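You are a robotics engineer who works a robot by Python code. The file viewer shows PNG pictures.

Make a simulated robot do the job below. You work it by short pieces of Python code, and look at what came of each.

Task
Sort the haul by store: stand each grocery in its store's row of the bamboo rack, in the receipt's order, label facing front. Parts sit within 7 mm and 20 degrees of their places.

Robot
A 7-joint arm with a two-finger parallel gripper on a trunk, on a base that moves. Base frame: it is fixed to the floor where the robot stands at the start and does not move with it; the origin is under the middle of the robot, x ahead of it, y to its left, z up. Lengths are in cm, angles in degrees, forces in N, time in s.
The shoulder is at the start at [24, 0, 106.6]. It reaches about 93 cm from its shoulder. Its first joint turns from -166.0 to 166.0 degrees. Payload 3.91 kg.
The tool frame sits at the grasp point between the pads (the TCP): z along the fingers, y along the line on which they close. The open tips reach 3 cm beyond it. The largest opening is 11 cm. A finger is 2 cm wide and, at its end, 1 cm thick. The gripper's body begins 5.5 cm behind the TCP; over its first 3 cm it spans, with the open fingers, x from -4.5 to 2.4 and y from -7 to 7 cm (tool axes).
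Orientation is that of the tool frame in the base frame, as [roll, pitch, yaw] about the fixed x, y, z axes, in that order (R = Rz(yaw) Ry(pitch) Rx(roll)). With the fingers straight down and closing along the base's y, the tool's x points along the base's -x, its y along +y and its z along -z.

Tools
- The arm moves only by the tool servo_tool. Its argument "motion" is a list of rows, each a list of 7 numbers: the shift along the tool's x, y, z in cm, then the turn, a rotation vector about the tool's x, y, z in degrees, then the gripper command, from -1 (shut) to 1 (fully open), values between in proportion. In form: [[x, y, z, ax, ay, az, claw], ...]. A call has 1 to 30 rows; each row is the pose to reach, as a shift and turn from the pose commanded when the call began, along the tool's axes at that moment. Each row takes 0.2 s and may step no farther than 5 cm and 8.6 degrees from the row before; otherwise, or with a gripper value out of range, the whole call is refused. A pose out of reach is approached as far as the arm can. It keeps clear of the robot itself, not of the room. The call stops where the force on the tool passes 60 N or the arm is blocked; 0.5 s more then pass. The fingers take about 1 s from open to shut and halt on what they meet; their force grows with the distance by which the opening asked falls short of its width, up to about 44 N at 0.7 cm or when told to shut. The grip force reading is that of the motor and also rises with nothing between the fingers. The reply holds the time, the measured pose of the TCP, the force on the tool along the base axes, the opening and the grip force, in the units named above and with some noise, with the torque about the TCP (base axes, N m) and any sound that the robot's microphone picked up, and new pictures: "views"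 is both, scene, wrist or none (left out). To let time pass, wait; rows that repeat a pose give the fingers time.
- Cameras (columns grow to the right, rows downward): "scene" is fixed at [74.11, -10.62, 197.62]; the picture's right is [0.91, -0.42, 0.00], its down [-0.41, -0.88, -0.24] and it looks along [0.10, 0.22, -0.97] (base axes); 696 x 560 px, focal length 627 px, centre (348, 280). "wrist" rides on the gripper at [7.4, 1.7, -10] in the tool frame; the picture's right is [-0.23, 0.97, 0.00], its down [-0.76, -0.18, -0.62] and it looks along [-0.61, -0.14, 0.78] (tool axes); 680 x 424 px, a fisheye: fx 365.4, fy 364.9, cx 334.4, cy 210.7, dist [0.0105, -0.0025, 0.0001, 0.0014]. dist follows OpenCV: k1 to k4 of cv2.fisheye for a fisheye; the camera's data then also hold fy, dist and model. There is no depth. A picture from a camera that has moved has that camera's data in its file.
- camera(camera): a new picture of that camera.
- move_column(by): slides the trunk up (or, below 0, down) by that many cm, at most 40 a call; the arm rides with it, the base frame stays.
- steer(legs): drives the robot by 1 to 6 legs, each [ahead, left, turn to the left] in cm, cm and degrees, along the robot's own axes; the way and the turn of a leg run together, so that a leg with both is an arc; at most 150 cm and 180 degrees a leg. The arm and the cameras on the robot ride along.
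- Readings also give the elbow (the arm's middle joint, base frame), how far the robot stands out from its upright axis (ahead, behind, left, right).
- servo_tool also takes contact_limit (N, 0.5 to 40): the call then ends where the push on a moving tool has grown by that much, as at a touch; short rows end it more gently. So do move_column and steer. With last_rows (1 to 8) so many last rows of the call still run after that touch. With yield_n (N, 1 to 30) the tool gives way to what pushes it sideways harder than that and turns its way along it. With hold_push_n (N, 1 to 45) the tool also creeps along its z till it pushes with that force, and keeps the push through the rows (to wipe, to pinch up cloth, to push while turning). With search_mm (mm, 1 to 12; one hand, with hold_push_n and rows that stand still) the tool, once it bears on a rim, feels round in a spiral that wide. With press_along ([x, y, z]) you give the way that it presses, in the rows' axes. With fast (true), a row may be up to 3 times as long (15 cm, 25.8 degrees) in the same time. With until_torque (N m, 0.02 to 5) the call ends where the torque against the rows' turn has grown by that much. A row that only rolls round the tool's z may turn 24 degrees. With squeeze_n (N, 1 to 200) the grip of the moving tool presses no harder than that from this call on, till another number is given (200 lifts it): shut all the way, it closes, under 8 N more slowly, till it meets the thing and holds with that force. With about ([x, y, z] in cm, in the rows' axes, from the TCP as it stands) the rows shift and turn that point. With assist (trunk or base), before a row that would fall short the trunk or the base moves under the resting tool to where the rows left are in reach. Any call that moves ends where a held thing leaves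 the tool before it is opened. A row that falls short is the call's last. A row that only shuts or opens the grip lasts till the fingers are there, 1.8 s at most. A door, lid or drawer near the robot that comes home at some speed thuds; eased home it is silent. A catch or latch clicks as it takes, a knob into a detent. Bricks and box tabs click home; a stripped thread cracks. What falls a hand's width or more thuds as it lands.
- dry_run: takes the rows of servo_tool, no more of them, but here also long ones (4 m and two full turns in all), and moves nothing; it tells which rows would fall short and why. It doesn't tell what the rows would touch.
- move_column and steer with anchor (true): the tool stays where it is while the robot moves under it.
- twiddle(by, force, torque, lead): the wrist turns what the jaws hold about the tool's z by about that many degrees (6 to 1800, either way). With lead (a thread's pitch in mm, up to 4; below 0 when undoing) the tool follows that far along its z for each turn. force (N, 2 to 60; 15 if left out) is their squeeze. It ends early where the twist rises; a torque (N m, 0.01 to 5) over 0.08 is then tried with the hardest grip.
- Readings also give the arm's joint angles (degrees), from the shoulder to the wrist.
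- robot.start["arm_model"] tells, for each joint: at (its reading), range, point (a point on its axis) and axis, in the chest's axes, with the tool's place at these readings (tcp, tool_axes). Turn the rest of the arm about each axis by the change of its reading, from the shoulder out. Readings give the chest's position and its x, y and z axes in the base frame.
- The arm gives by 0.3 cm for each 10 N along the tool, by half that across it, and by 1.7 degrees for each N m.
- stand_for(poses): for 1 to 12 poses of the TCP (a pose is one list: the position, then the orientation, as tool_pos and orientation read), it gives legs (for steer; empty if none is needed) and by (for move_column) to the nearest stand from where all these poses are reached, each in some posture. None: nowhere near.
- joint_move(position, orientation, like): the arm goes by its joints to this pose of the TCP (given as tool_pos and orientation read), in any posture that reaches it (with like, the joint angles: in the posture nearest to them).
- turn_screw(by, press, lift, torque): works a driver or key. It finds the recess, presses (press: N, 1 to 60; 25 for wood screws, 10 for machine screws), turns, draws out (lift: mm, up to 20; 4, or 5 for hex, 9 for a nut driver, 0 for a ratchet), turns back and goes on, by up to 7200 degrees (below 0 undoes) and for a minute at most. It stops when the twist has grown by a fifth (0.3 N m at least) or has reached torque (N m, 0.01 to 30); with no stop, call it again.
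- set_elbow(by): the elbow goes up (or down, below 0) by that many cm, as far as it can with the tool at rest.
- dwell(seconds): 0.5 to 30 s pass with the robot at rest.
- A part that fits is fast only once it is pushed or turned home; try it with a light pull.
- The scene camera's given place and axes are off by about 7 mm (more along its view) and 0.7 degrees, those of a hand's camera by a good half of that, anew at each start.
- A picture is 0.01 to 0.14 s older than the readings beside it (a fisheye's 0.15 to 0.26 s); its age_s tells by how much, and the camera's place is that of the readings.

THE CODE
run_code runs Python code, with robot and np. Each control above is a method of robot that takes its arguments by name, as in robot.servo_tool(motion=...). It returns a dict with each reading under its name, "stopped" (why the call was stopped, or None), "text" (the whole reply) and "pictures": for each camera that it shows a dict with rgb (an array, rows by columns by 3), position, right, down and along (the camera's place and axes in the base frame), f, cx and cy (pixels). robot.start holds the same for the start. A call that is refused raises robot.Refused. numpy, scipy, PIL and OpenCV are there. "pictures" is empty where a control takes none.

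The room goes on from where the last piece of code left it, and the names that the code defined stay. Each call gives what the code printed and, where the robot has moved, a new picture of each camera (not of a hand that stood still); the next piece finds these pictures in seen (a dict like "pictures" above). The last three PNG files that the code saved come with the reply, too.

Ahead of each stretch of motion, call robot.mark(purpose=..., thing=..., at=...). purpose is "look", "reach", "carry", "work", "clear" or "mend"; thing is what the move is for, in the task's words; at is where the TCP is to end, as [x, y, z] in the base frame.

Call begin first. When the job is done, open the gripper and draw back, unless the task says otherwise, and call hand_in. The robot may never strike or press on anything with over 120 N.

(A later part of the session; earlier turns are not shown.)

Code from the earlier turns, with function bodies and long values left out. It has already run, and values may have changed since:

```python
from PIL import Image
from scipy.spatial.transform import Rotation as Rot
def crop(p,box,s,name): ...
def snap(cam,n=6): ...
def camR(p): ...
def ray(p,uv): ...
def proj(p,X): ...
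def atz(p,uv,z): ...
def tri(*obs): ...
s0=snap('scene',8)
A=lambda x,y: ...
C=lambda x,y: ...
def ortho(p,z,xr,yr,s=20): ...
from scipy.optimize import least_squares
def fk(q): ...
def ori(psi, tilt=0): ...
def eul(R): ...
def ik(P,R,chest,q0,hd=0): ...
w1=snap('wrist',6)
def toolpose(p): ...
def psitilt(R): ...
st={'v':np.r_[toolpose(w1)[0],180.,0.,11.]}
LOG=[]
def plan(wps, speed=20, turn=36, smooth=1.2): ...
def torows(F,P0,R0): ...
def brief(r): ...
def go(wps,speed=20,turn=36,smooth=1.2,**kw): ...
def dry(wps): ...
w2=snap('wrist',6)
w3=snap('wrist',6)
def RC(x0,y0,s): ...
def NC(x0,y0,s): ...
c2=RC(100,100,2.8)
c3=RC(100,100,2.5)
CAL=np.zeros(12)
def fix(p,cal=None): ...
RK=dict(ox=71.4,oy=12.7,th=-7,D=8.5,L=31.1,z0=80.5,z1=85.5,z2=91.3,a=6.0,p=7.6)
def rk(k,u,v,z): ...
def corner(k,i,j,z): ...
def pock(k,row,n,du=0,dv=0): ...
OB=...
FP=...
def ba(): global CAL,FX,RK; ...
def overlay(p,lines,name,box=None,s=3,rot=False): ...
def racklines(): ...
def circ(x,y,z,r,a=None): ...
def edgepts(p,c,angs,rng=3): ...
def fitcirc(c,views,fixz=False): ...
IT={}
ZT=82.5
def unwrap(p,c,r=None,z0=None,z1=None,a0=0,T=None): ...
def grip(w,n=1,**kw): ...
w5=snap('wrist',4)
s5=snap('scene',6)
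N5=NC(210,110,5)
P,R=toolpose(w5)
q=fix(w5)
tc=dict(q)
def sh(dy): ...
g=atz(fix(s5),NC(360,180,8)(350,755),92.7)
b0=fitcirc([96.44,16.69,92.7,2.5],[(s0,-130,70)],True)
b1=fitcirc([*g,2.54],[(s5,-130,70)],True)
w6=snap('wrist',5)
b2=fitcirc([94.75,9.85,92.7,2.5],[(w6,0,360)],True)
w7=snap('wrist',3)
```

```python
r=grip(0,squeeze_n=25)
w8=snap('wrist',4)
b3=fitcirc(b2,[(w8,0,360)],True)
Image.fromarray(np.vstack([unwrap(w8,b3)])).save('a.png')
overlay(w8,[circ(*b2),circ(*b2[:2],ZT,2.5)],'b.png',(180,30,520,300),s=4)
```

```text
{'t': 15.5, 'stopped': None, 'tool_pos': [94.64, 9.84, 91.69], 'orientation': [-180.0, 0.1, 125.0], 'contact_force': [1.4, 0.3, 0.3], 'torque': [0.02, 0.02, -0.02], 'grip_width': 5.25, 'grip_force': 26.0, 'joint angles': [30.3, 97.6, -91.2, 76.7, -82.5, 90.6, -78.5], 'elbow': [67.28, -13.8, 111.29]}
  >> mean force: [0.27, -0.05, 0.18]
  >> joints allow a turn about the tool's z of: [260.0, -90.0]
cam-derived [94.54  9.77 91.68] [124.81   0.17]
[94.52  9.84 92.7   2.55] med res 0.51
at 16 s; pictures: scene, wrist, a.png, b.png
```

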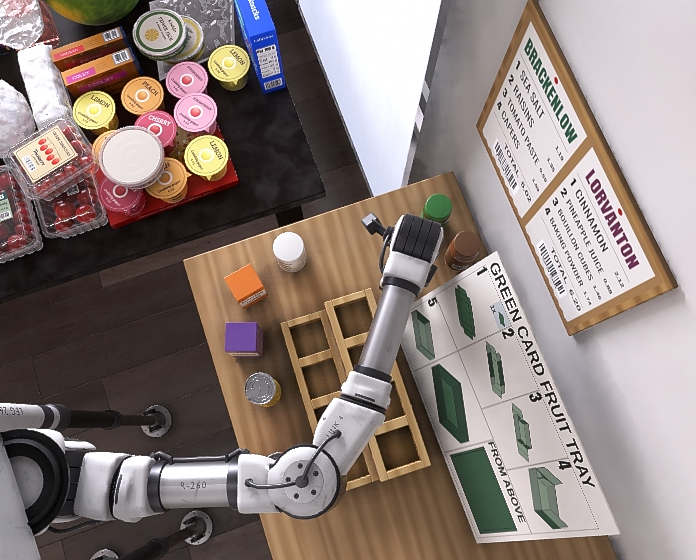

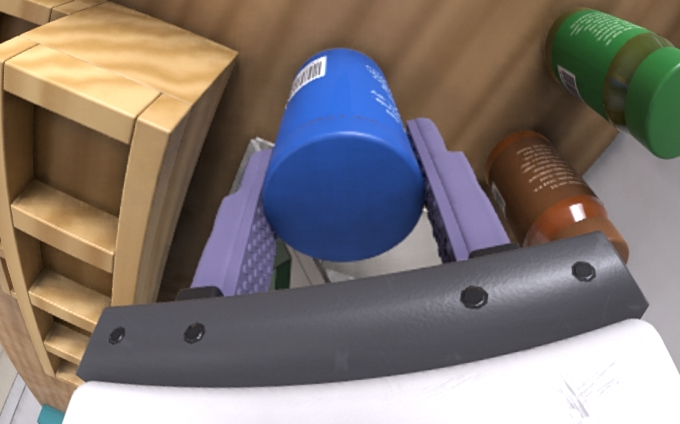

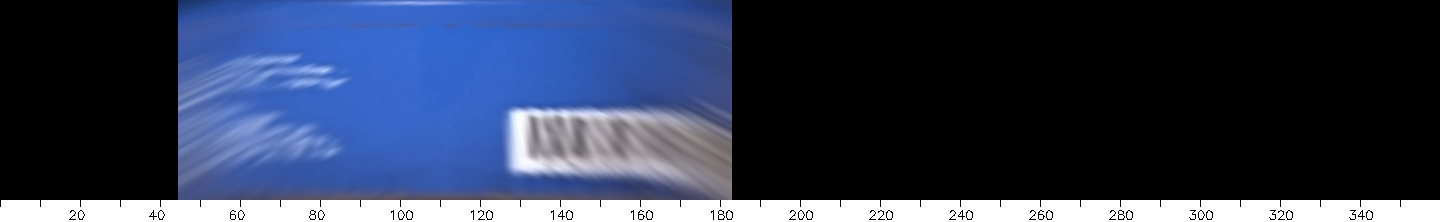

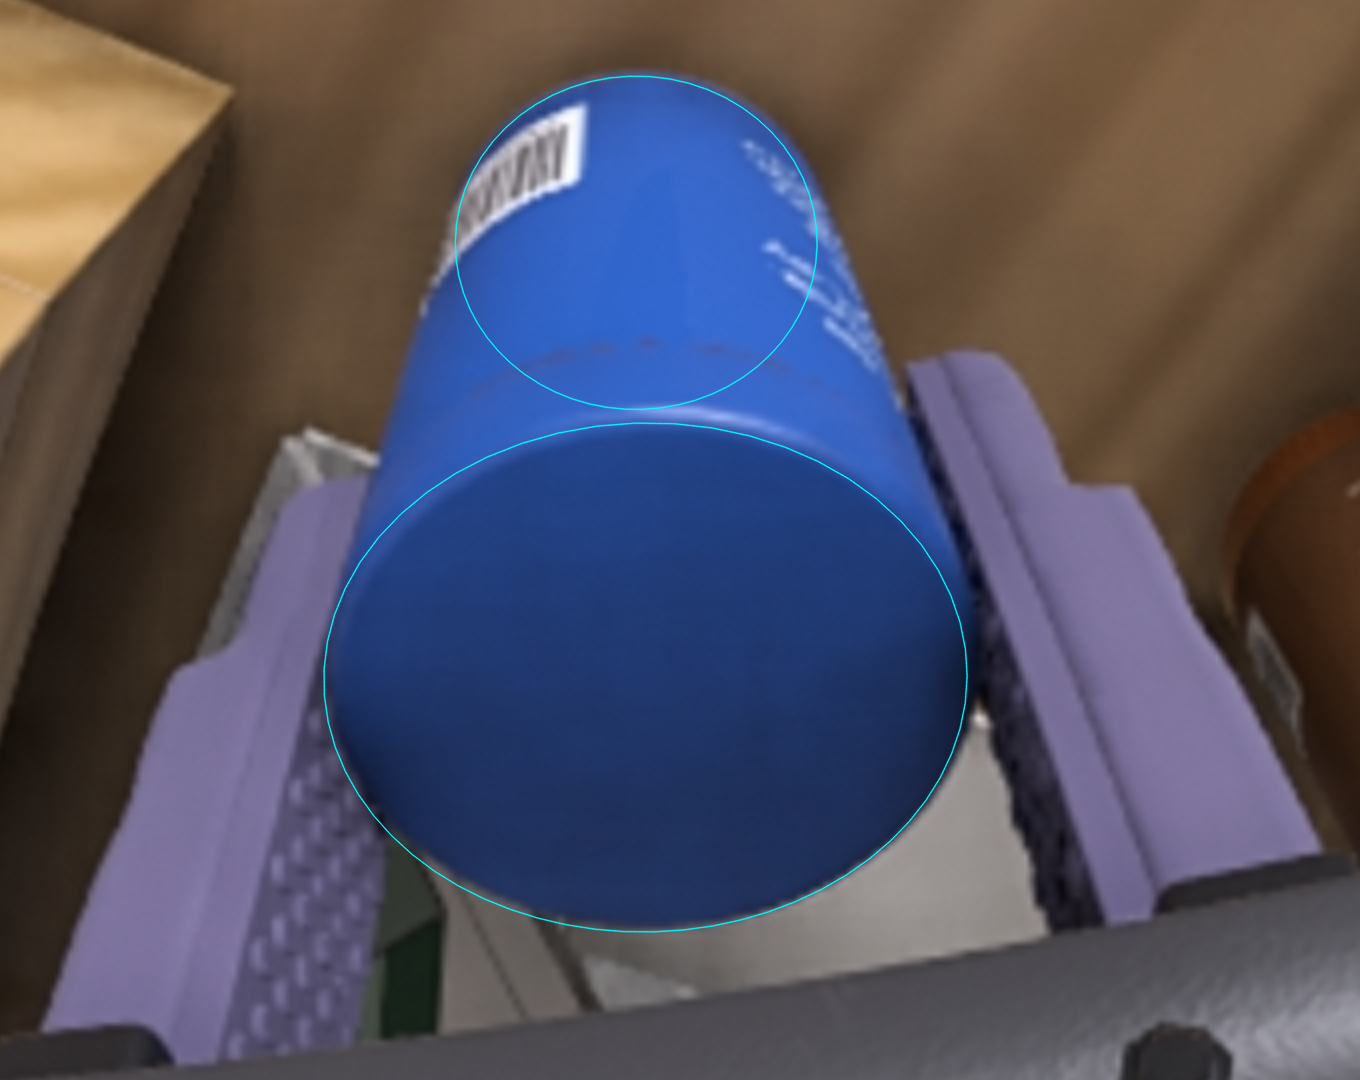

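```python
T=pock(RK,0,1);print(T)
robot.mark(purpose='carry',thing='sea salt',at=[T[0],T[1],93.2])
r=go([[94.55,9.75,96,125,0,0],[93.6,9.8,104,108,0,0],[T[0],T[1],104,22,0,0],[T[0],T[1],96.3,12,0,0]],speed=15,turn=40)
w9=snap('wrist',5);s9=snap('scene',4)
P,R=toolpose(w9)
b4=fitcirc([P[0],P[1],P[2]+1.02,2.55],[(w9,0,360)],True)
overlay(w9,[circ(*b4),circ(*b4[:2],b4[2]-10.2,2.62)]+racklines(),'b.png',s=2.2)
```

```text
[75.57  7.56 86.04]
{'t': 20.0, 'stopped': None, 'tool_pos': [75.59, 7.83, 96.3], 'orientation': [-179.9, 0.1, 12.2], 'contact_force': [-0.2, 0.5, -2.7], 'torque': [0.02, 0.02, -0.01], 'grip_width': 5.22, 'grip_force': 25.7, 'joint angles': [52.8, 109.0, -84.8, 118.7, -70.8, 85.3, 54.0], 'elbow': [57.83, -23.82, 118.62]}
  >> joints allow a turn about the tool's z of: [120.0, -230.0]
cam-derived [75.51  7.89 96.23] [11.99  0.04] rot err [ 0.16  0.07 -0.01]
[75.58  7.88 97.25  2.55] med res 0.63
at 20 s; pictures: scene, wrist, b.png
```

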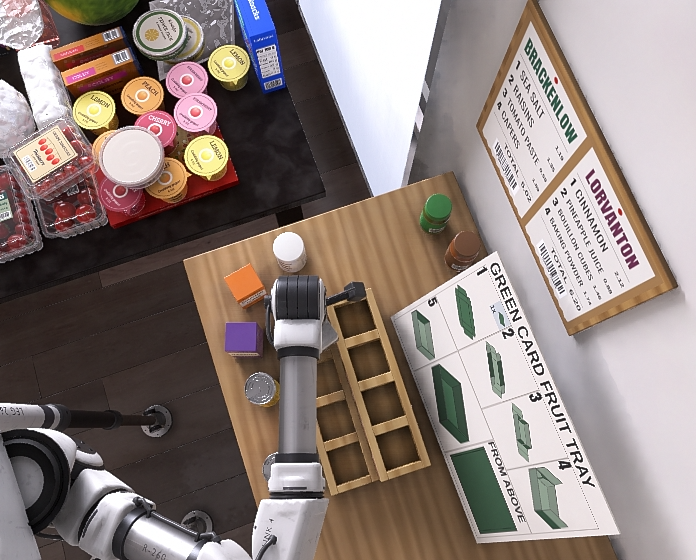

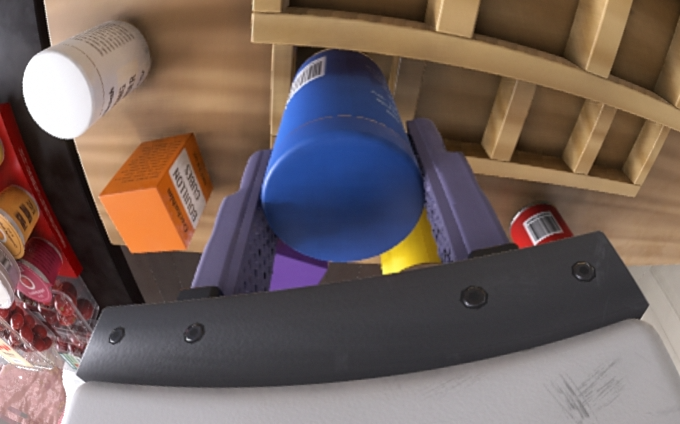

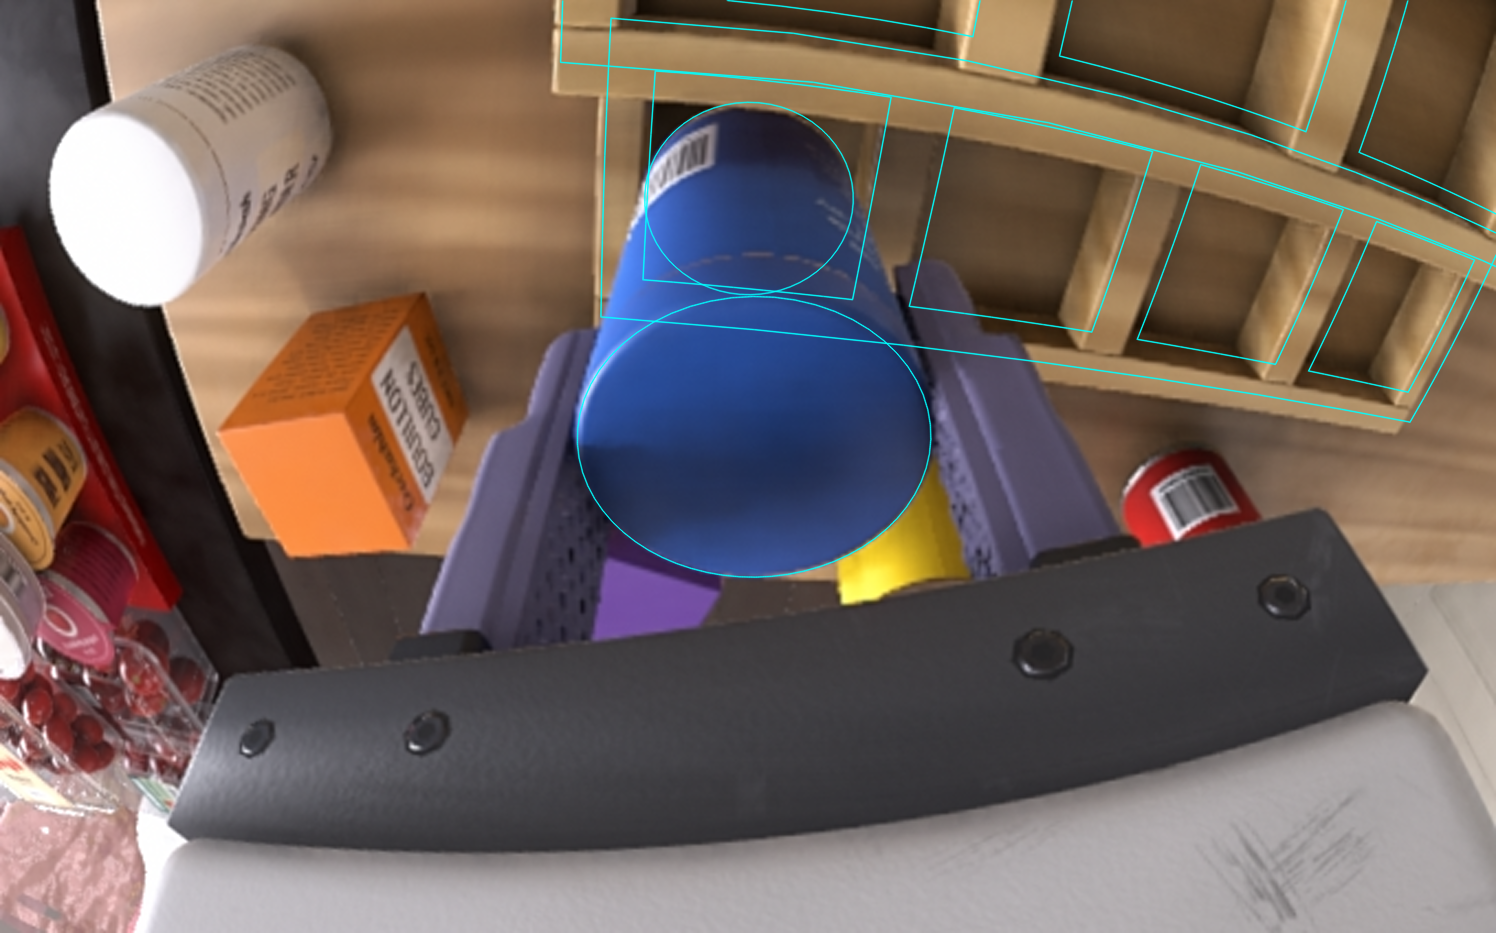

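```python
N22=NC(0,0,2.2);N18=NC(0,0,1.8);N2=NC(0,0,2)
crop(w9,(230,0,680,220),3.4,'a.png');crop(w7,(0,0,280,400),3.2,'b.png');crop(w6,(0,0,300,340),3.5,'c.png')
```

```text
at 20 s; pictures: a.png, b.png, c.png
```

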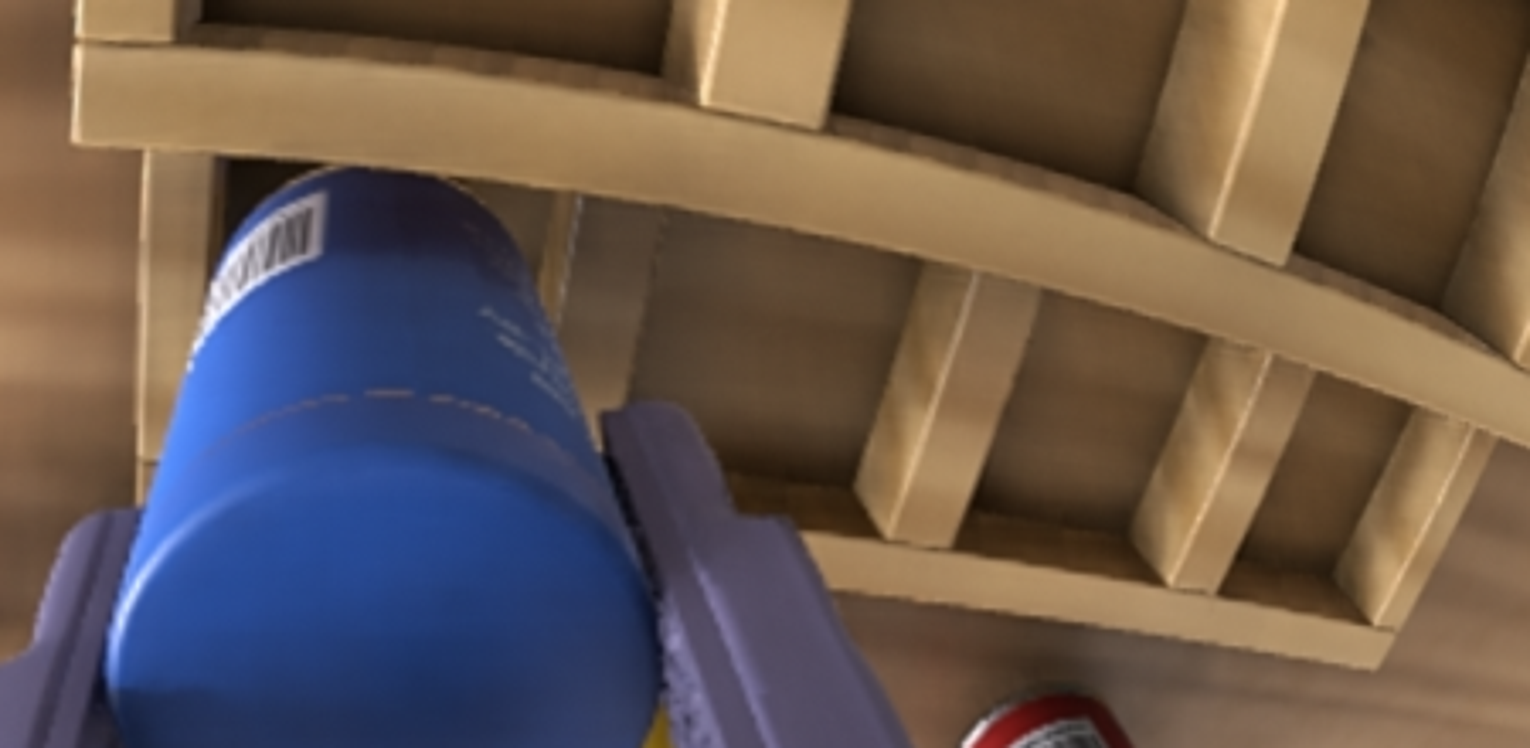

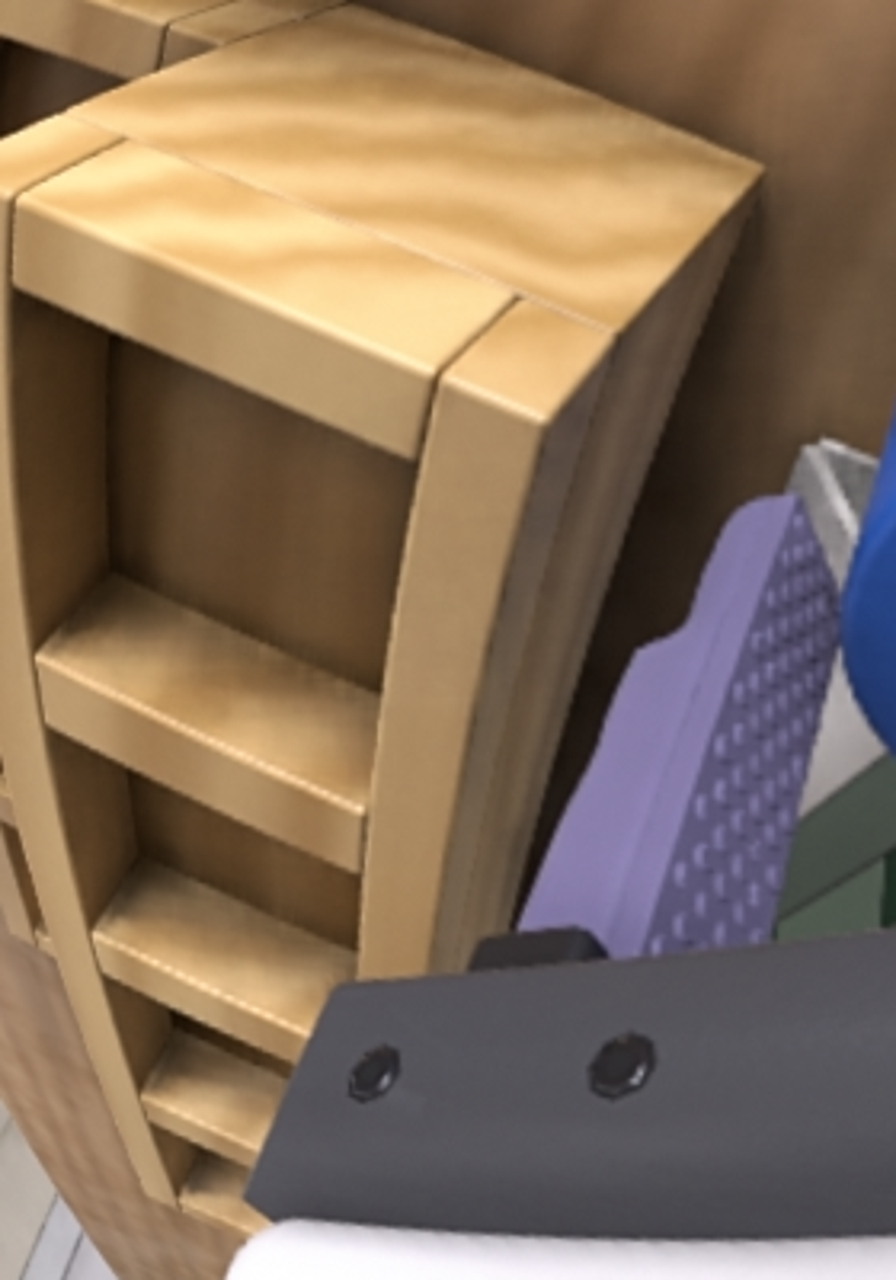

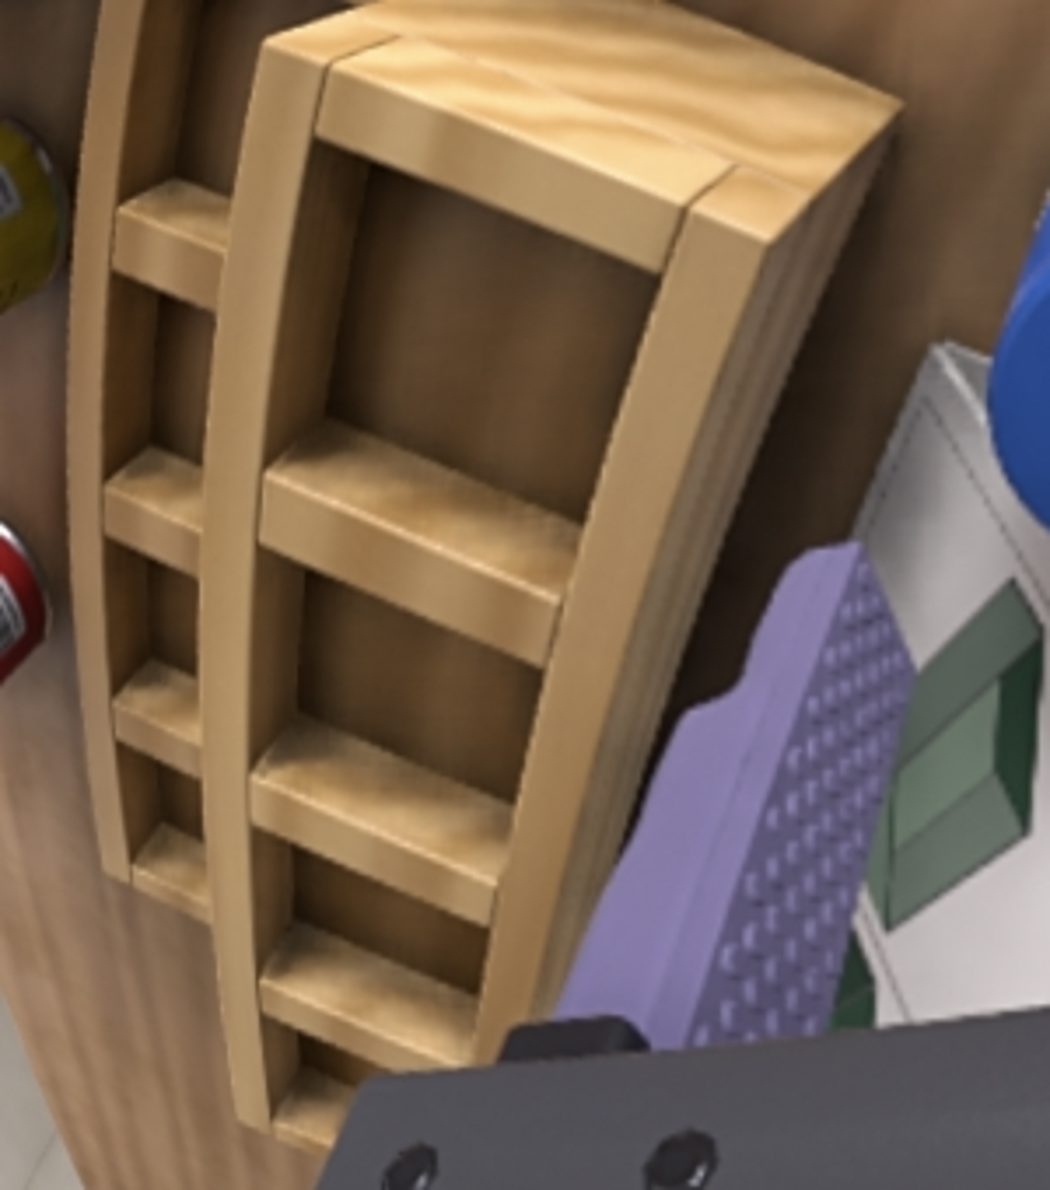

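```python
n9=NC(230,0,3.4);n7=NC(0,0,3.2);n6=NC(0,0,3.5)
O9=[(w9,n9(73,143),corner,(1,0,2)),(w9,n9(1379,670),corner,(0,1,1)),(w9,n9(175,42),pock,(1,1,-1,-1)),(w9,n9(699,106),pock,(1,1,-1,1)),(w9,n9(827,131),pock,(1,2,-1,-1)),(w9,n9(1209,238),pock,(1,2,-1,1)),(w9,n9(1287,267),pock,(1,3,-1,-1)),
(w9,n9(887,541),pock,(0,2,-1,1)),(w9,n9(952,549),pock,(0,3,-1,-1)),(w9,n9(1169,587),pock,(0,3,-1,1)),(w9,n9(1217,595),pock,(0,4,-1,-1)),(w9,n9(1373,626),pock,(0,4,-1,1))]
O7=[(w7,n7(766,166),corner,(2,0,0)),(w7,n7(546,424),corner,(2,0,2)),(w7,n7(13,289),pock,(1,1,-1,-1)),(w7,n7(417,463),pock,(1,1,1,-1)),(w7,n7(36,656),pock,(1,1,-1,1)),(w7,n7(366,813),pock,(1,1,1,1)),(w7,n7(92,935),pock,(1,2,-1,1)),(w7,n7(148,1194),corner,(1,1,2))]
O6=[(w6,n6(907,101),corner,(2,0,0)),(w6,n6(770,242),corner,(2,0,2)),(w6,n6(263,41),corner,(1,0,2)),(w6,n6(314,136),pock,(1,1,-1,-1)),(w6,n6(661,277),pock,(1,1,1,-1)),(w6,n6(265,471),pock,(1,1,-1,1)),(w6,n6(561,602),pock,(1,1,1,1)),(w6,n6(251,774),pock,(1,2,-1,1)),(w6,n6(118,208),pock,(0,1,-1,1)),(w6,n6(106,486),pock,(0,2,-1,1)),(w6,n6(105,872),corner,(0,1,1)),(w6,n6(243,1122),corner,(1,1,2))]
def pnp(O,rot=True):
    p=fix(O[0][0]);X=np.array([fn(RK,*a) for _,_,fn,a in O]);uv=np.array([o[1] for o in O]);c=X.mean(0)
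    f=lambda x:np.r_[(proj(p,(X-c)@Rot.from_rotvec(x[3:],degrees=True).as_matrix().T+c+x[:3])-uv).ravel(),x[3:]*(.1 if rot else 100)]
    s=least_squares(f,np.zeros(6));print('rack shift',s.x,'rms',np.sqrt(np.mean(s.fun[:-3]**2)).round(2));return s.x
for O in (O6,O7,O9): pnp(O)
CAL0,RK0=CAL.copy(),dict(RK)
OB+=O9+O7+O6
FP['oFL'].append((w9,N22(220,431)));FP['oFR'].append((w9,N22(343,410)));FP['oNR'].append((w9,N22(411,549)));FP['oNL'].append((w9,N22(287,556)))
ba()
for p in (w1,w2,w3,w6,w7,w9): pnp([o for o in OB if o[0] is p],False)
print(pock(RK,0,1))
```

```text
rack shift [-0.19 -0.03  0.07 -0.32 -0.06  0.03] rms 0.58
rack shift [-0.1   0.02  0.01 -0.18  0.03  0.04] rms 0.76
rack shift [-0.65  0.25 -0.12  0.42  0.69 -0.07] rms 0.51
[-0.25  0.07  0.06 -0.24 -0.02  0.02 -0.1   0.51 -0.5   0.35  0.2  -0.16] [0.03 0.16 0.19 0.05 0.04 0.05 0.4  0.45 0.31 0.23 0.2  0.11]
{'ox': (71.57, 0.03), 'oy': (12.4, 0.02), 'th': (-7.0, 0.07), 'D': (8.5, 0.02), 'L': (31.0, 0.06), 'z0': (82.15, 0.26), 'z1': (85.93, 0.26), 'z2': (91.91, 0.25), 'a': (5.97, 0.02), 'p': (7.57, 0.02)}
{'pNL': array([63.15, 15.38, 90.97]), 'pFL': array([67.97, 13.24, 90.75]), 'pFR': array([65.91,  8.76, 90.83]), 'pNR': array([61.14, 10.91, 90.78]), 'oNL': array([65.74, 23.45, 89.46]), 'oFL': array([70.95, 23.94, 89.37]), 'oFR': array([71.52, 19.13, 89.4 ]), 'oNR': array([66.21, 18.57, 89.45]), 'tab': array([59.31, 32.4 , 81.94]), 'tab2': array([114.68,  27.28,  82.4 ]), 'card': array([90.7 ,  5.59, 82.57])}
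[-1.4 -0.1 -2.4 -1.6  0.1 -0.6 -0.5  0.5 -0.8 -0.8 -1.  -0.1 -1.9 -0.9 -0.1  1.1 -0.8 -0.6 -2.  -1.4 -0.8 -0.6 -0.4 -0.5 -0.6 -1.1 -0.9 -0.1 -1.8
  0.3 -2.5  0.2 -2.4  0.4  0.1  0.6  1.3  1.5  0.3  0.6  0.4  0.8  1.   0.6  0.9  0.5  0.8  0.8  0.8  0.3 -0.   0.4  0.1 -0.1 -0.1  0.   0.4  0.
 -0.3 -0.6  0.5 -0.1 -0.1  0.1 -0.3 -0.5 -0.  -0.1 -0.4  0.4 -0.3 -0.2 -0.5  0.1 -0.1 -0.3  0.2 -0.   0.  -0.3 -0.4  0.1  0.1  0.8  0.4  0.7 -0.1
 -0.7  0.5 -0.1  0.1 -0.6  0.5 -0.3  0.6 -0.4 -0.   0.6  0.  -0.3 -1.2 -0.   0.1  1.5 -0.8 -1.   0.5 -0.  -0.6 -1.4 -0.1  0.1  0.5  0.8  1.9  0.1
  0.7  0.3  0.6  1.   1.7  0.9  0.4 -0.1  2.1 -0.1  0.8 -0.3  0.6 -0.4  0.2 -0.4  0.9 -0.2 -0.3 -0.9  0.2  0.3 -0.6  1.2  0.9 -1.1  0.   0.3  0.4
  0.  -0.1  0.  -0.2 -0.1  0.1 -0.3  0.6 -0.3 -0.1  0.9  0.1  0.4 -0.2  0.7  0.4 -0.6  0.3  0.  -0.1  0.5  0.6 -0.4  0.2  0.   0.2  0.8 -0.5 -0.6
 -0.2 -0.  -0.9 -0.   0.2  0.3  0.  -0.5  0.8  0.8  0.2  0.1 -0.2  0.  -0.3  0.1  0.1 -0.  -0.1 -0.1 -0.4 -0.2 -0.5 -0.5  0.2  0.7  0.1 -0.9 -0.3
  0.2  0.2 -0.  -0.1 -0. ]
rack shift [-0.04 -0.11 -0.13 -0.   -0.   -0.  ] rms 0.34
rack shift [ 0.08  0.06  0.07  0.   -0.    0.  ] rms 0.74
rack shift [ 0.02 -0.13 -0.21 -0.    0.   -0.  ] rms 0.44
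rack shift [-0.05  0.01  0.04 -0.   -0.    0.  ] rms 0.52
rack shift [ 0.01 -0.   -0.01 -0.    0.    0.  ] rms 0.72
rack shift [-0.    0.   -0.01  0.    0.   -0.  ] rms 0.4
[75.29  7.77 85.93]
at 20 s; pictures: none, as the robot has not moved
```

```python
ZT=82.3
bb=fitcirc([94.5,9.8,92.6,2.55],[(w6,0,360),(w7,0,360)]);print(toolpose(w8)[0])
bt=fitcirc([94.5,9.8,92.5,2.6],[(w6,190,400),(w7,190,400)])
P,R=toolpose(w9)
b4=fitcirc([P[0],P[1],P[2]+bb[2]-91.68,2.55],[(w9,0,360)],True)
overlay(w9,[circ(*b4),circ(*b4[:2],P[2]-91.68+ZT,2.62)]+racklines(),'b.png',(200,0,520,280),s=4)
overlay(w7,[circ(*bb),circ(*bb[:2],ZT,2.62)]+racklines(),'a.png',(200,0,520,280),s=4)
```

```text
[94.44 10.07 92.62  2.55] med res 0.66
[94.54  9.77 91.68]
[94.41 10.13 92.63  2.59] med res 0.48
[75.78  7.87 97.17  2.53] med res 0.44
at 20 s; pictures: b.png, a.png
```

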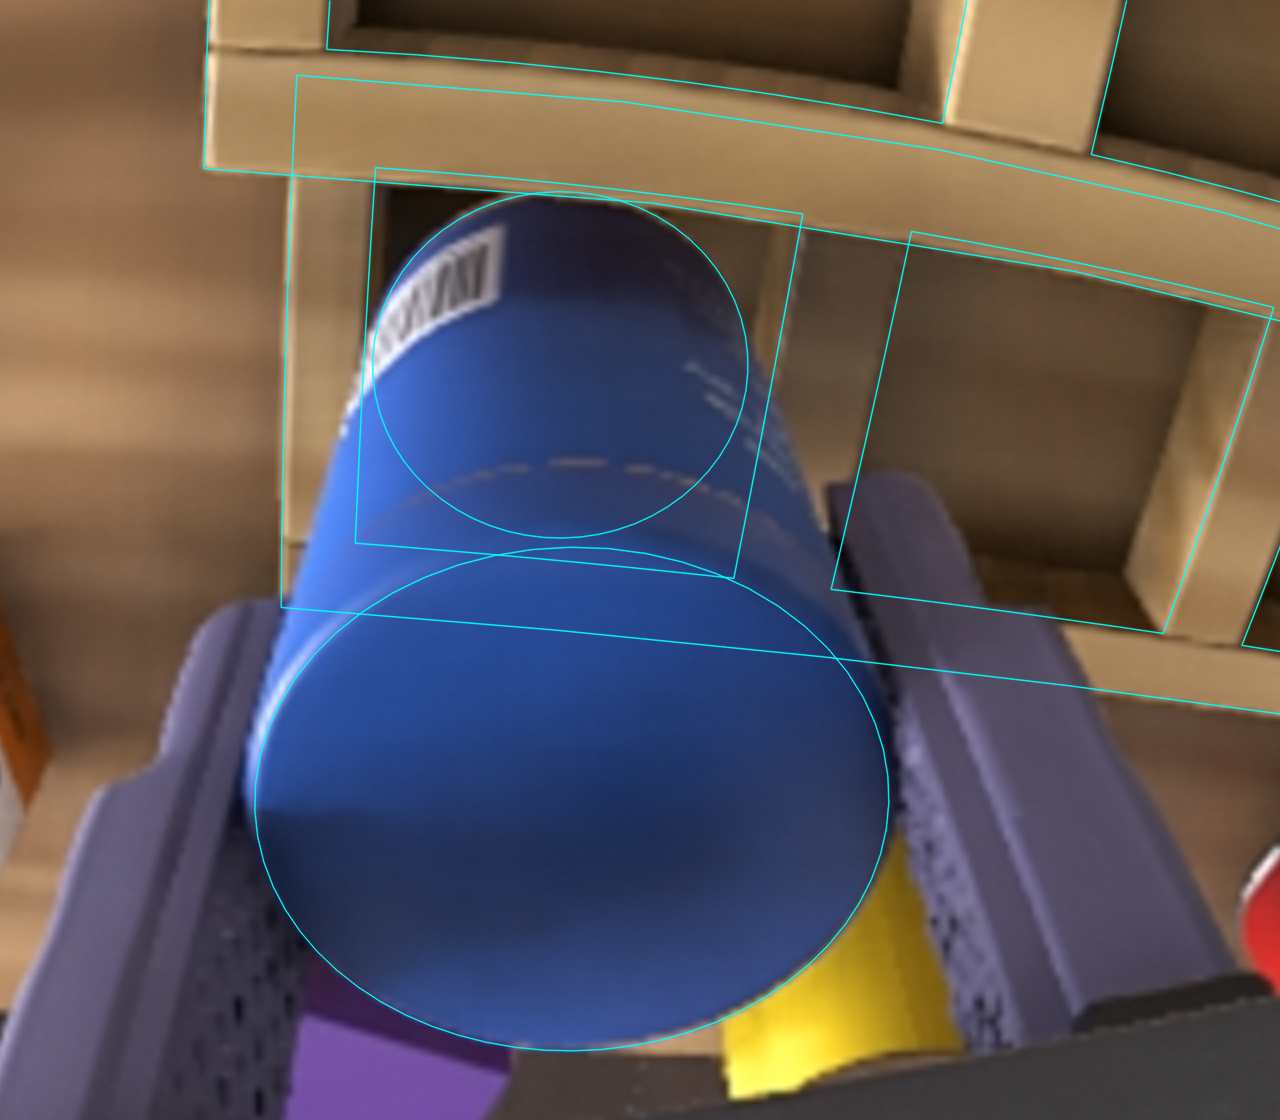

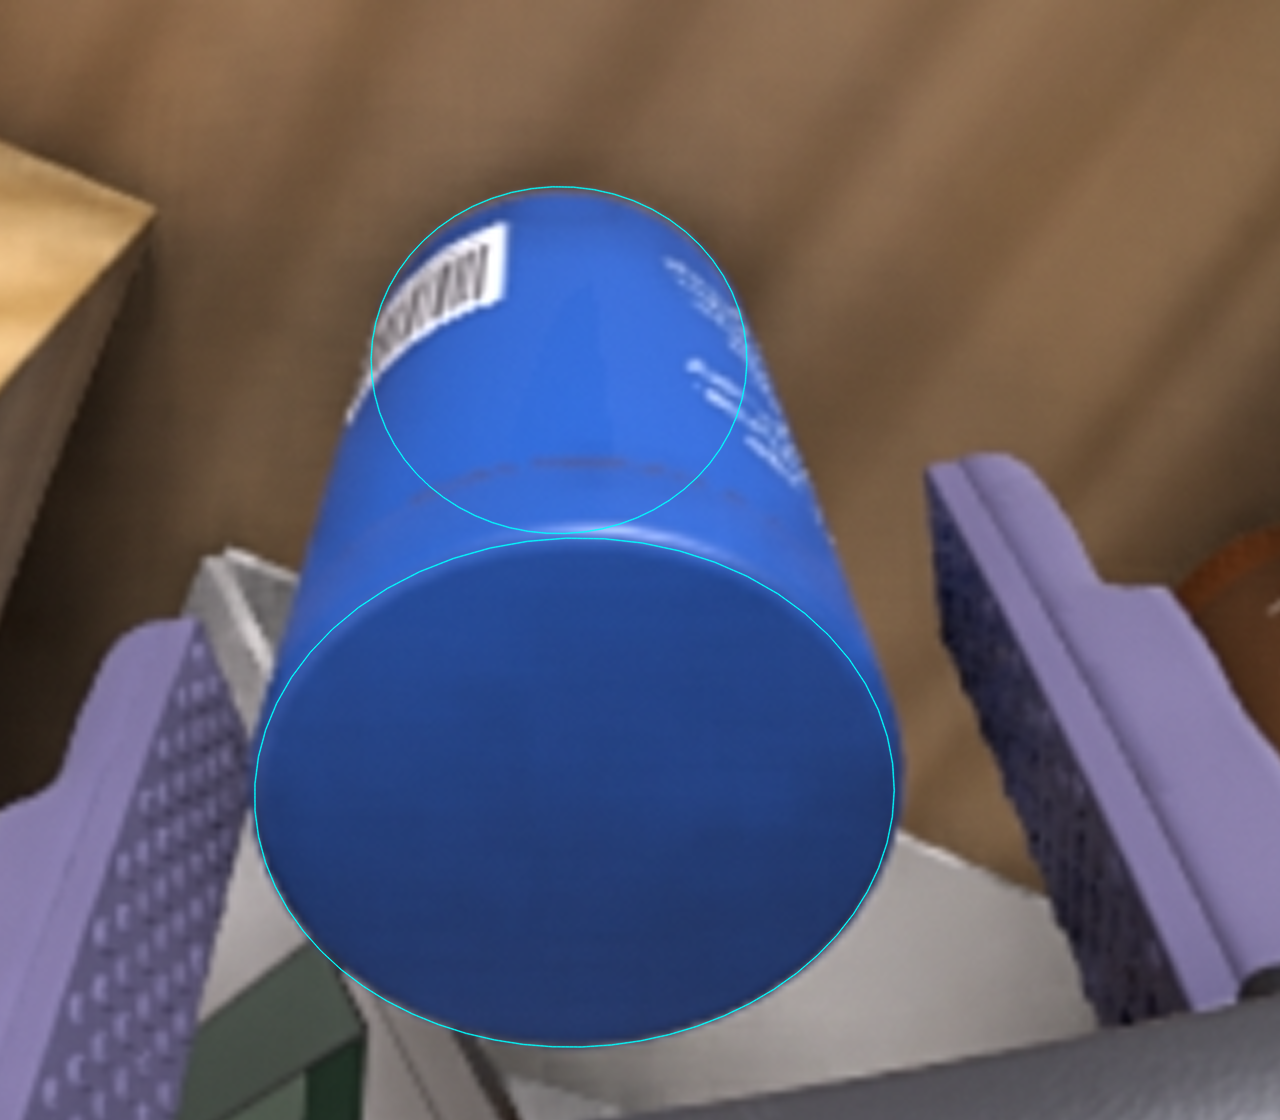

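```python
r=go([[75.12,7.48,95.9,12,0,0],[75.12,7.5,93.0,12,0,0]],speed=2.5,smooth=.8,contact_limit=5)
w10=snap('wrist',3);P,R=toolpose(w10)
b4=fitcirc([P[0]+.27,P[1],P[2]+bb[2]-91.68,2.55],[(w10,0,360)],True)
overlay(w10,[circ(*b4),circ(*b4[:2],RK['z1'],2.62)]+racklines(),'b.png',(200,0,520,280),s=3)
```

```text
{'t': 22.5, 'stopped': "stopped in row 9: the force on the tool changed by as much as was asked; the commanded pose now lies on the row's line, as far along as the tool got", 'tool_pos': [75.27, 7.61, 93.31], 'orientation': [-179.9, 0.0, 12.2], 'contact_force': [-0.7, 0.7, -2.3], 'torque': [-0.01, 0.01, -0.01], 'grip_width': 5.22, 'grip_force': 25.4, 'joint angles': [52.9, 107.3, -88.2, 120.7, -74.0, 82.8, 55.0], 'elbow': [58.06, -24.07, 117.46]}
  >> joints allow a turn about the tool's z of: [120.0, -230.0]
  >> stopped in row 9: the force on the tool changed by as much as was asked; the commanded pose now lies on the row's line, as far along as the tool got
cam-derived [75.23  7.68 93.3 ] [11.98 -0.02] rot err [0. 0. 0.]
[75.6   7.65 94.24  2.6 ] med res 0.35
at 22 s; pictures: scene, wrist, b.png
```

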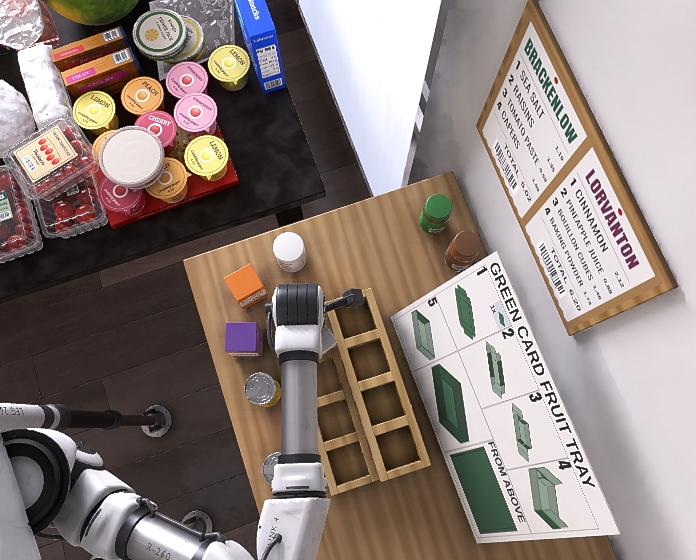

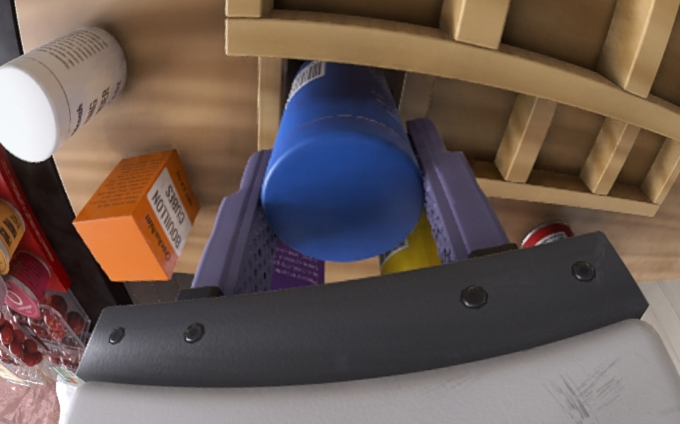

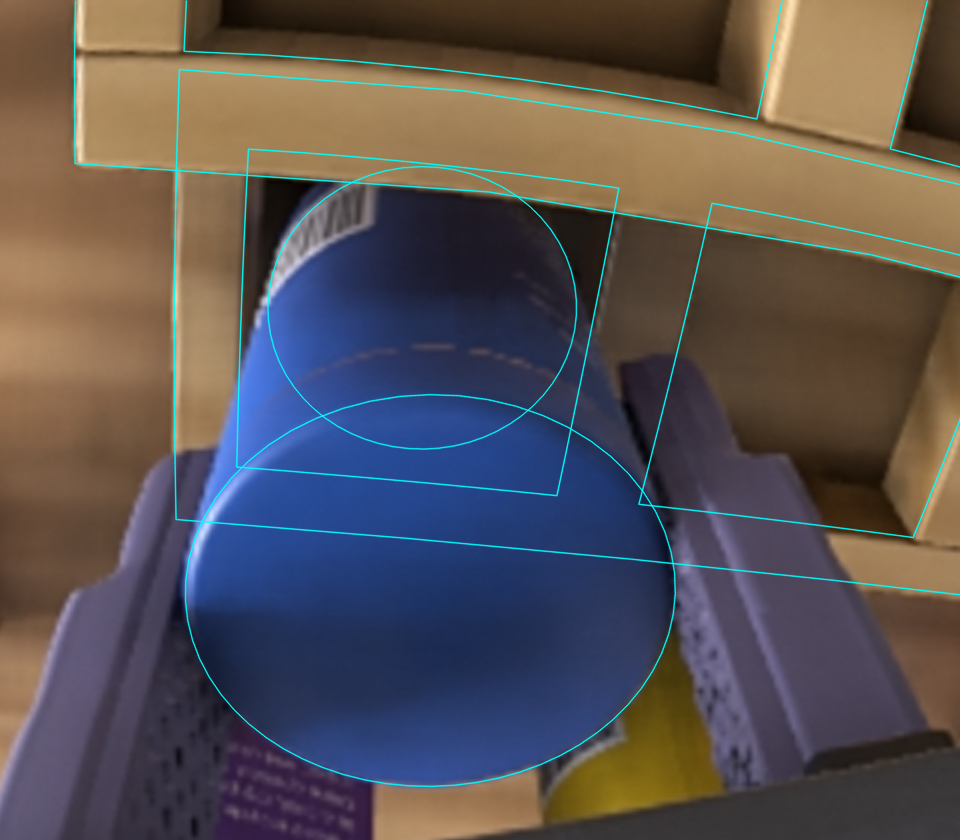

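```python
def go(wps,speed=20,turn=36,smooth=1.2,**kw):
    F=plan(wps,speed,turn,smooth)
    nch=int(np.ceil(len(F)/30))
    for ch in np.array_split(F,nch):
        r=robot.servo_tool(motion=torows(ch,st['P'],st['R']),views='wrist',**kw)
        P,R=toolpose(r['pictures']['wrist']);LOG.append((r['tool_pos'],P,R));st['pic']=r['pictures']['wrist']
        brief(r)
        v=ch[-1].copy()
        if r['stopped']:
            V=np.vstack([st['v'],ch]);D=np.concatenate([np.linspace(V[i],V[i+1],50) for i in range(len(ch))])
            v=D[np.argmin(np.linalg.norm(D[:,:3]-P,axis=1))]
        st['v']=v;st['P']=v[:3].copy();st['R']=ori(*v[3:5])
        if r['stopped']: break
    print('cam-derived',P,np.round(psitilt(R),2),'err',P-st['P'],Rot.from_matrix(R@st['R'].T).as_rotvec(degrees=True))
    return r
st['v']=np.array([75.12,7.5,93.3,12,0,0]);st['P']=st['v'][:3].copy();st['R']=ori(12)
robot.mark(purpose='clear',thing='sea salt',at=[75.1,7.5,93.3])
r=grip(6.8)
robot.mark(purpose='reach',thing='raisins',at=[64.5,12.1,90.3])
r=go([[75.12,7.5,99.5,12,0,6.8],[67,11,99.5,55,0,7.8],[64.54,12.07,96.5,65.6,0,7.8]],speed=15,turn=40)
w11=snap('wrist',5);s11=snap('scene',4)
def boxl(c,z=None):
    x,y,zz,a,w,d=c;zz=zz if z is None else z;n=np.array([np.cos(np.radians(a)),np.sin(np.radians(a)),0]);t=np.array([-n[1],n[0],0])
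    return np.array([[x,y,zz]+n*d/2*i+t*w/2*j for i,j in [(1,1),(1,-1),(-1,-1),(-1,1),(1,1)]])
IT['pur']=np.array([64.54,12.07,90.85,245.6,5.25,4.93])
overlay(w11,[boxl(IT['pur']),boxl(IT['pur'],ZT)]+racklines(),'b.png',s=2.2)
```

```text
{'t': 23.0, 'stopped': None, 'tool_pos': [75.28, 7.54, 93.35], 'orientation': [-179.9, 0.0, 12.2], 'contact_force': [0.6, 0.1, 0.7], 'torque': [0.02, -0.01, -0.03], 'grip_width': 6.83, 'grip_force': 0.1, 'joint angles': [53.1, 107.3, -88.1, 120.9, -74.1, 82.7, 55.1], 'elbow': [58.04, -24.15, 117.23]}
  >> mean force: [0.06, -0.07, -1.13]
  >> joints allow a turn about the tool's z of: [120.0, -230.0]
cam-derived [74.97  7.44 93.26] [12.06 -0.14]
{'t': 25.9, 'stopped': None, 'tool_pos': [64.42, 12.25, 96.58], 'orientation': [179.7, 0.0, 65.6], 'contact_force': [-0.4, -1.1, -0.7], 'torque': [-0.01, 0.0, 0.0], 'grip_width': 7.85, 'grip_force': 0.1, 'joint angles': [50.7, 103.3, -75.6, 136.3, -70.7, 90.1, 21.7], 'elbow': [59.36, -23.51, 115.46]}
  >> joints allow a turn about the tool's z of: [160.0, -200.0]
cam-derived [64.39 12.09 96.51] [65.66  0.03] err [-0.15  0.02  0.01] [-0.1  -0.14  0.06]
at 26 s; pictures: scene, wrist, b.png
```

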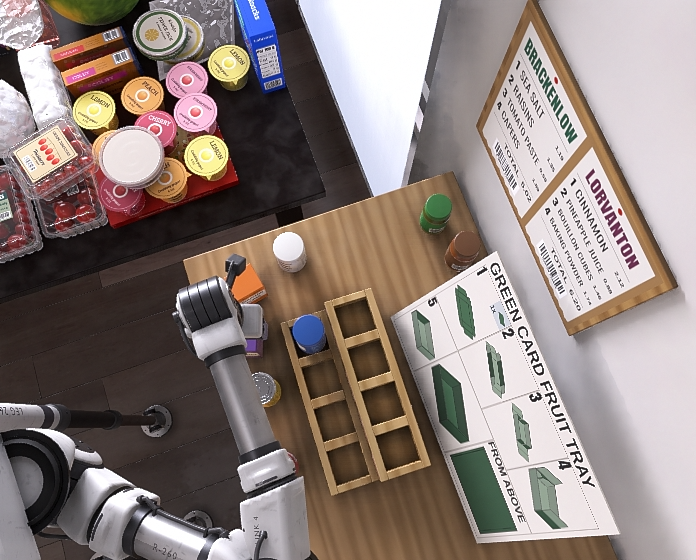

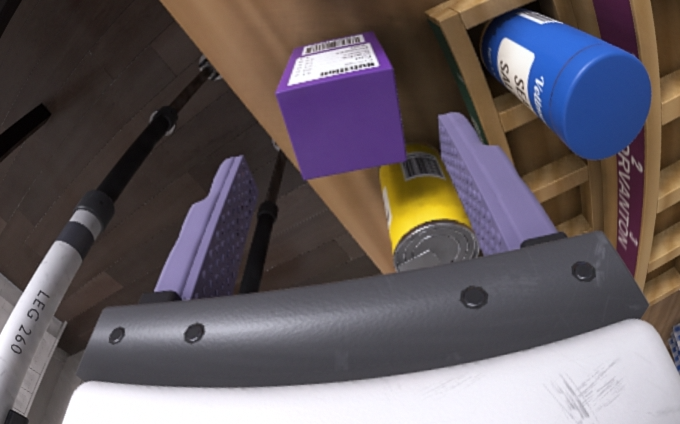

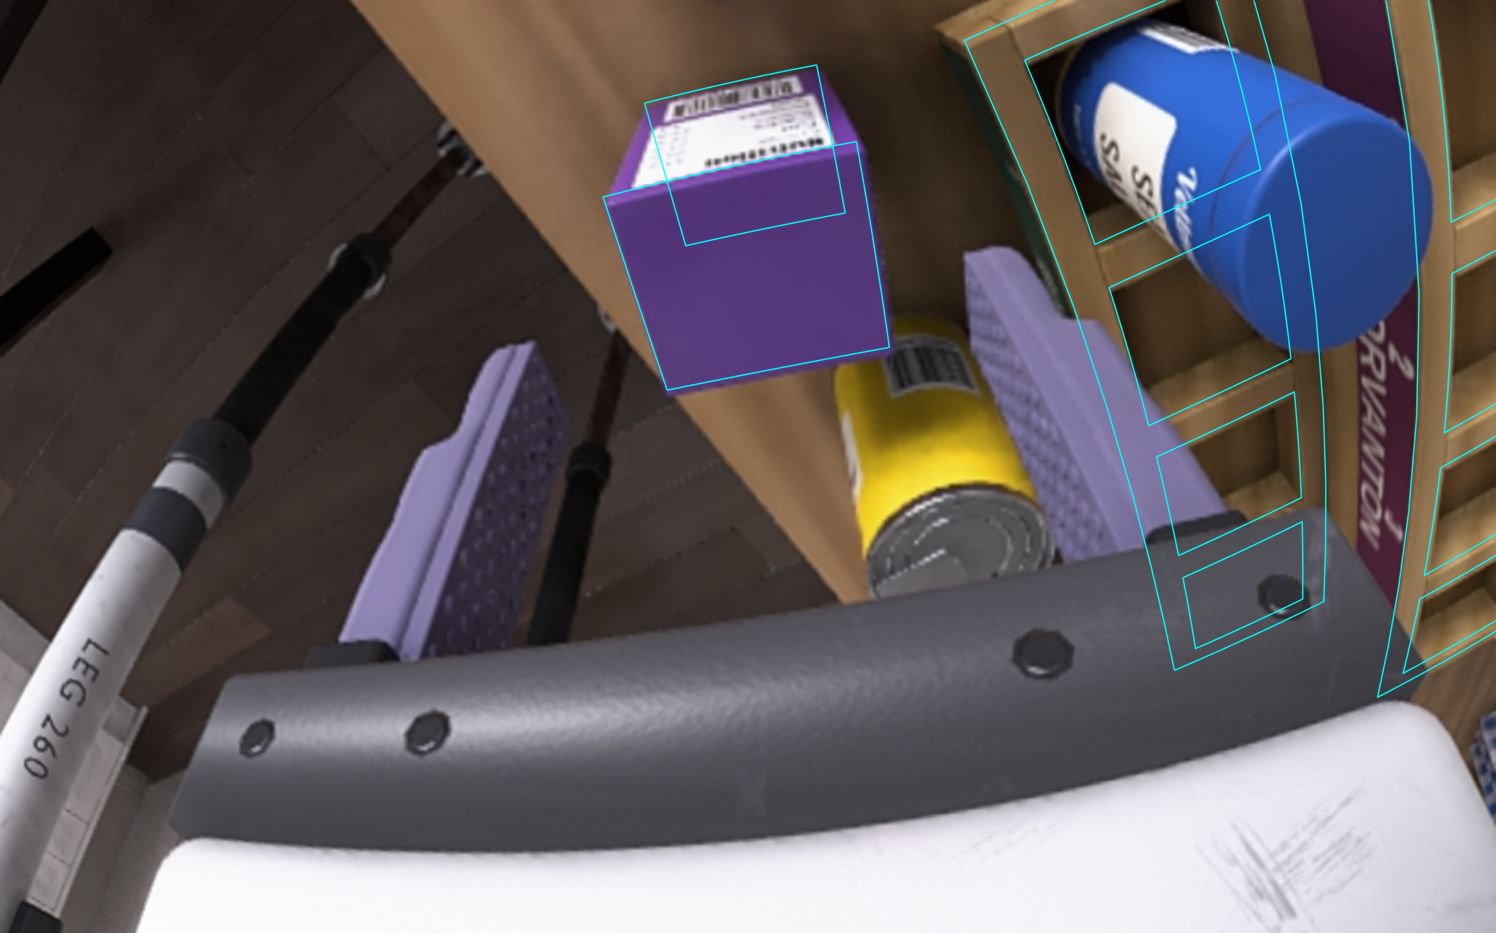

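```python
def col(p,X):
    uv=proj(fix(p),X).round().astype(int);return np.array([p['rgb'][v-1:v+2,u-1:u+2].mean((0,1)) for u,v in uv])
def still(pa,pb,c):
    X=circ(c[0],c[1],c[2],1.6,np.arange(0,360,30));a,b=col(pa,X),col(pb,X)
    a/=a.sum(1,keepdims=True);b/=b.sum(1,keepdims=True);e=np.percentile(np.abs(a-b).sum(1),80);print('colour change',round(e,3));return e<.1
r=go([[64.62,11.95,90.2,65.6,0,7.4]],speed=10)
if still(w11,st['pic'],IT['pur']):
    r=grip(0,squeeze_n=20)
w12=snap('wrist',4)
bs=fitcirc([75.45,7.65,94.2,2.6],[(w11,0,360),(s11,0,360)])
Image.fromarray(np.vstack([unwrap(w11,bs,2.62,83.9)])).save('a.png')
overlay(w12,[boxl(IT['pur']),boxl(IT['pur'],ZT)],'b.png',(200,30,520,300),s=4)
```

```text
{'t': 27.3, 'stopped': None, 'tool_pos': [64.71, 11.96, 90.17], 'orientation': [179.8, 0.0, 65.6], 'contact_force': [0.1, 0.0, -0.6], 'torque': [-0.02, 0.02, 0.0], 'grip_width': 7.53, 'grip_force': 0.1, 'joint angles': [50.1, 99.2, -85.7, 138.4, -80.9, 86.0, 22.8], 'elbow': [60.24, -23.89, 112.43]}
  >> joints allow a turn about the tool's z of: [150.0, -190.0]
cam-derived [64.62 12.02 90.13] [65.57 -0.07] err [-0.    0.07 -0.07] [ 0.01 -0.15 -0.03]
colour change 0.009
{'t': 29.1, 'stopped': None, 'tool_pos': [64.69, 11.97, 90.19], 'orientation': [179.7, 0.0, 65.6], 'contact_force': [-0.4, 0.1, -0.6], 'torque': [0.01, 0.01, 0.0], 'grip_width': 5.41, 'grip_force': 17.8, 'joint angles': [50.1, 99.2, -85.7, 138.4, -80.9, 86.0, 22.8], 'elbow': [60.24, -23.89, 112.43]}
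  >> mean force: [-0.13, 0.11, 0.14]
  >> joints allow a turn about the tool's z of: [150.0, -190.0]
cam-derived [64.61 12.02 90.15] [65.57 -0.11]
[75.44  7.67 94.42  2.55] med res 0.41
at 29 s; pictures: scene, wrist, a.png, b.png
```

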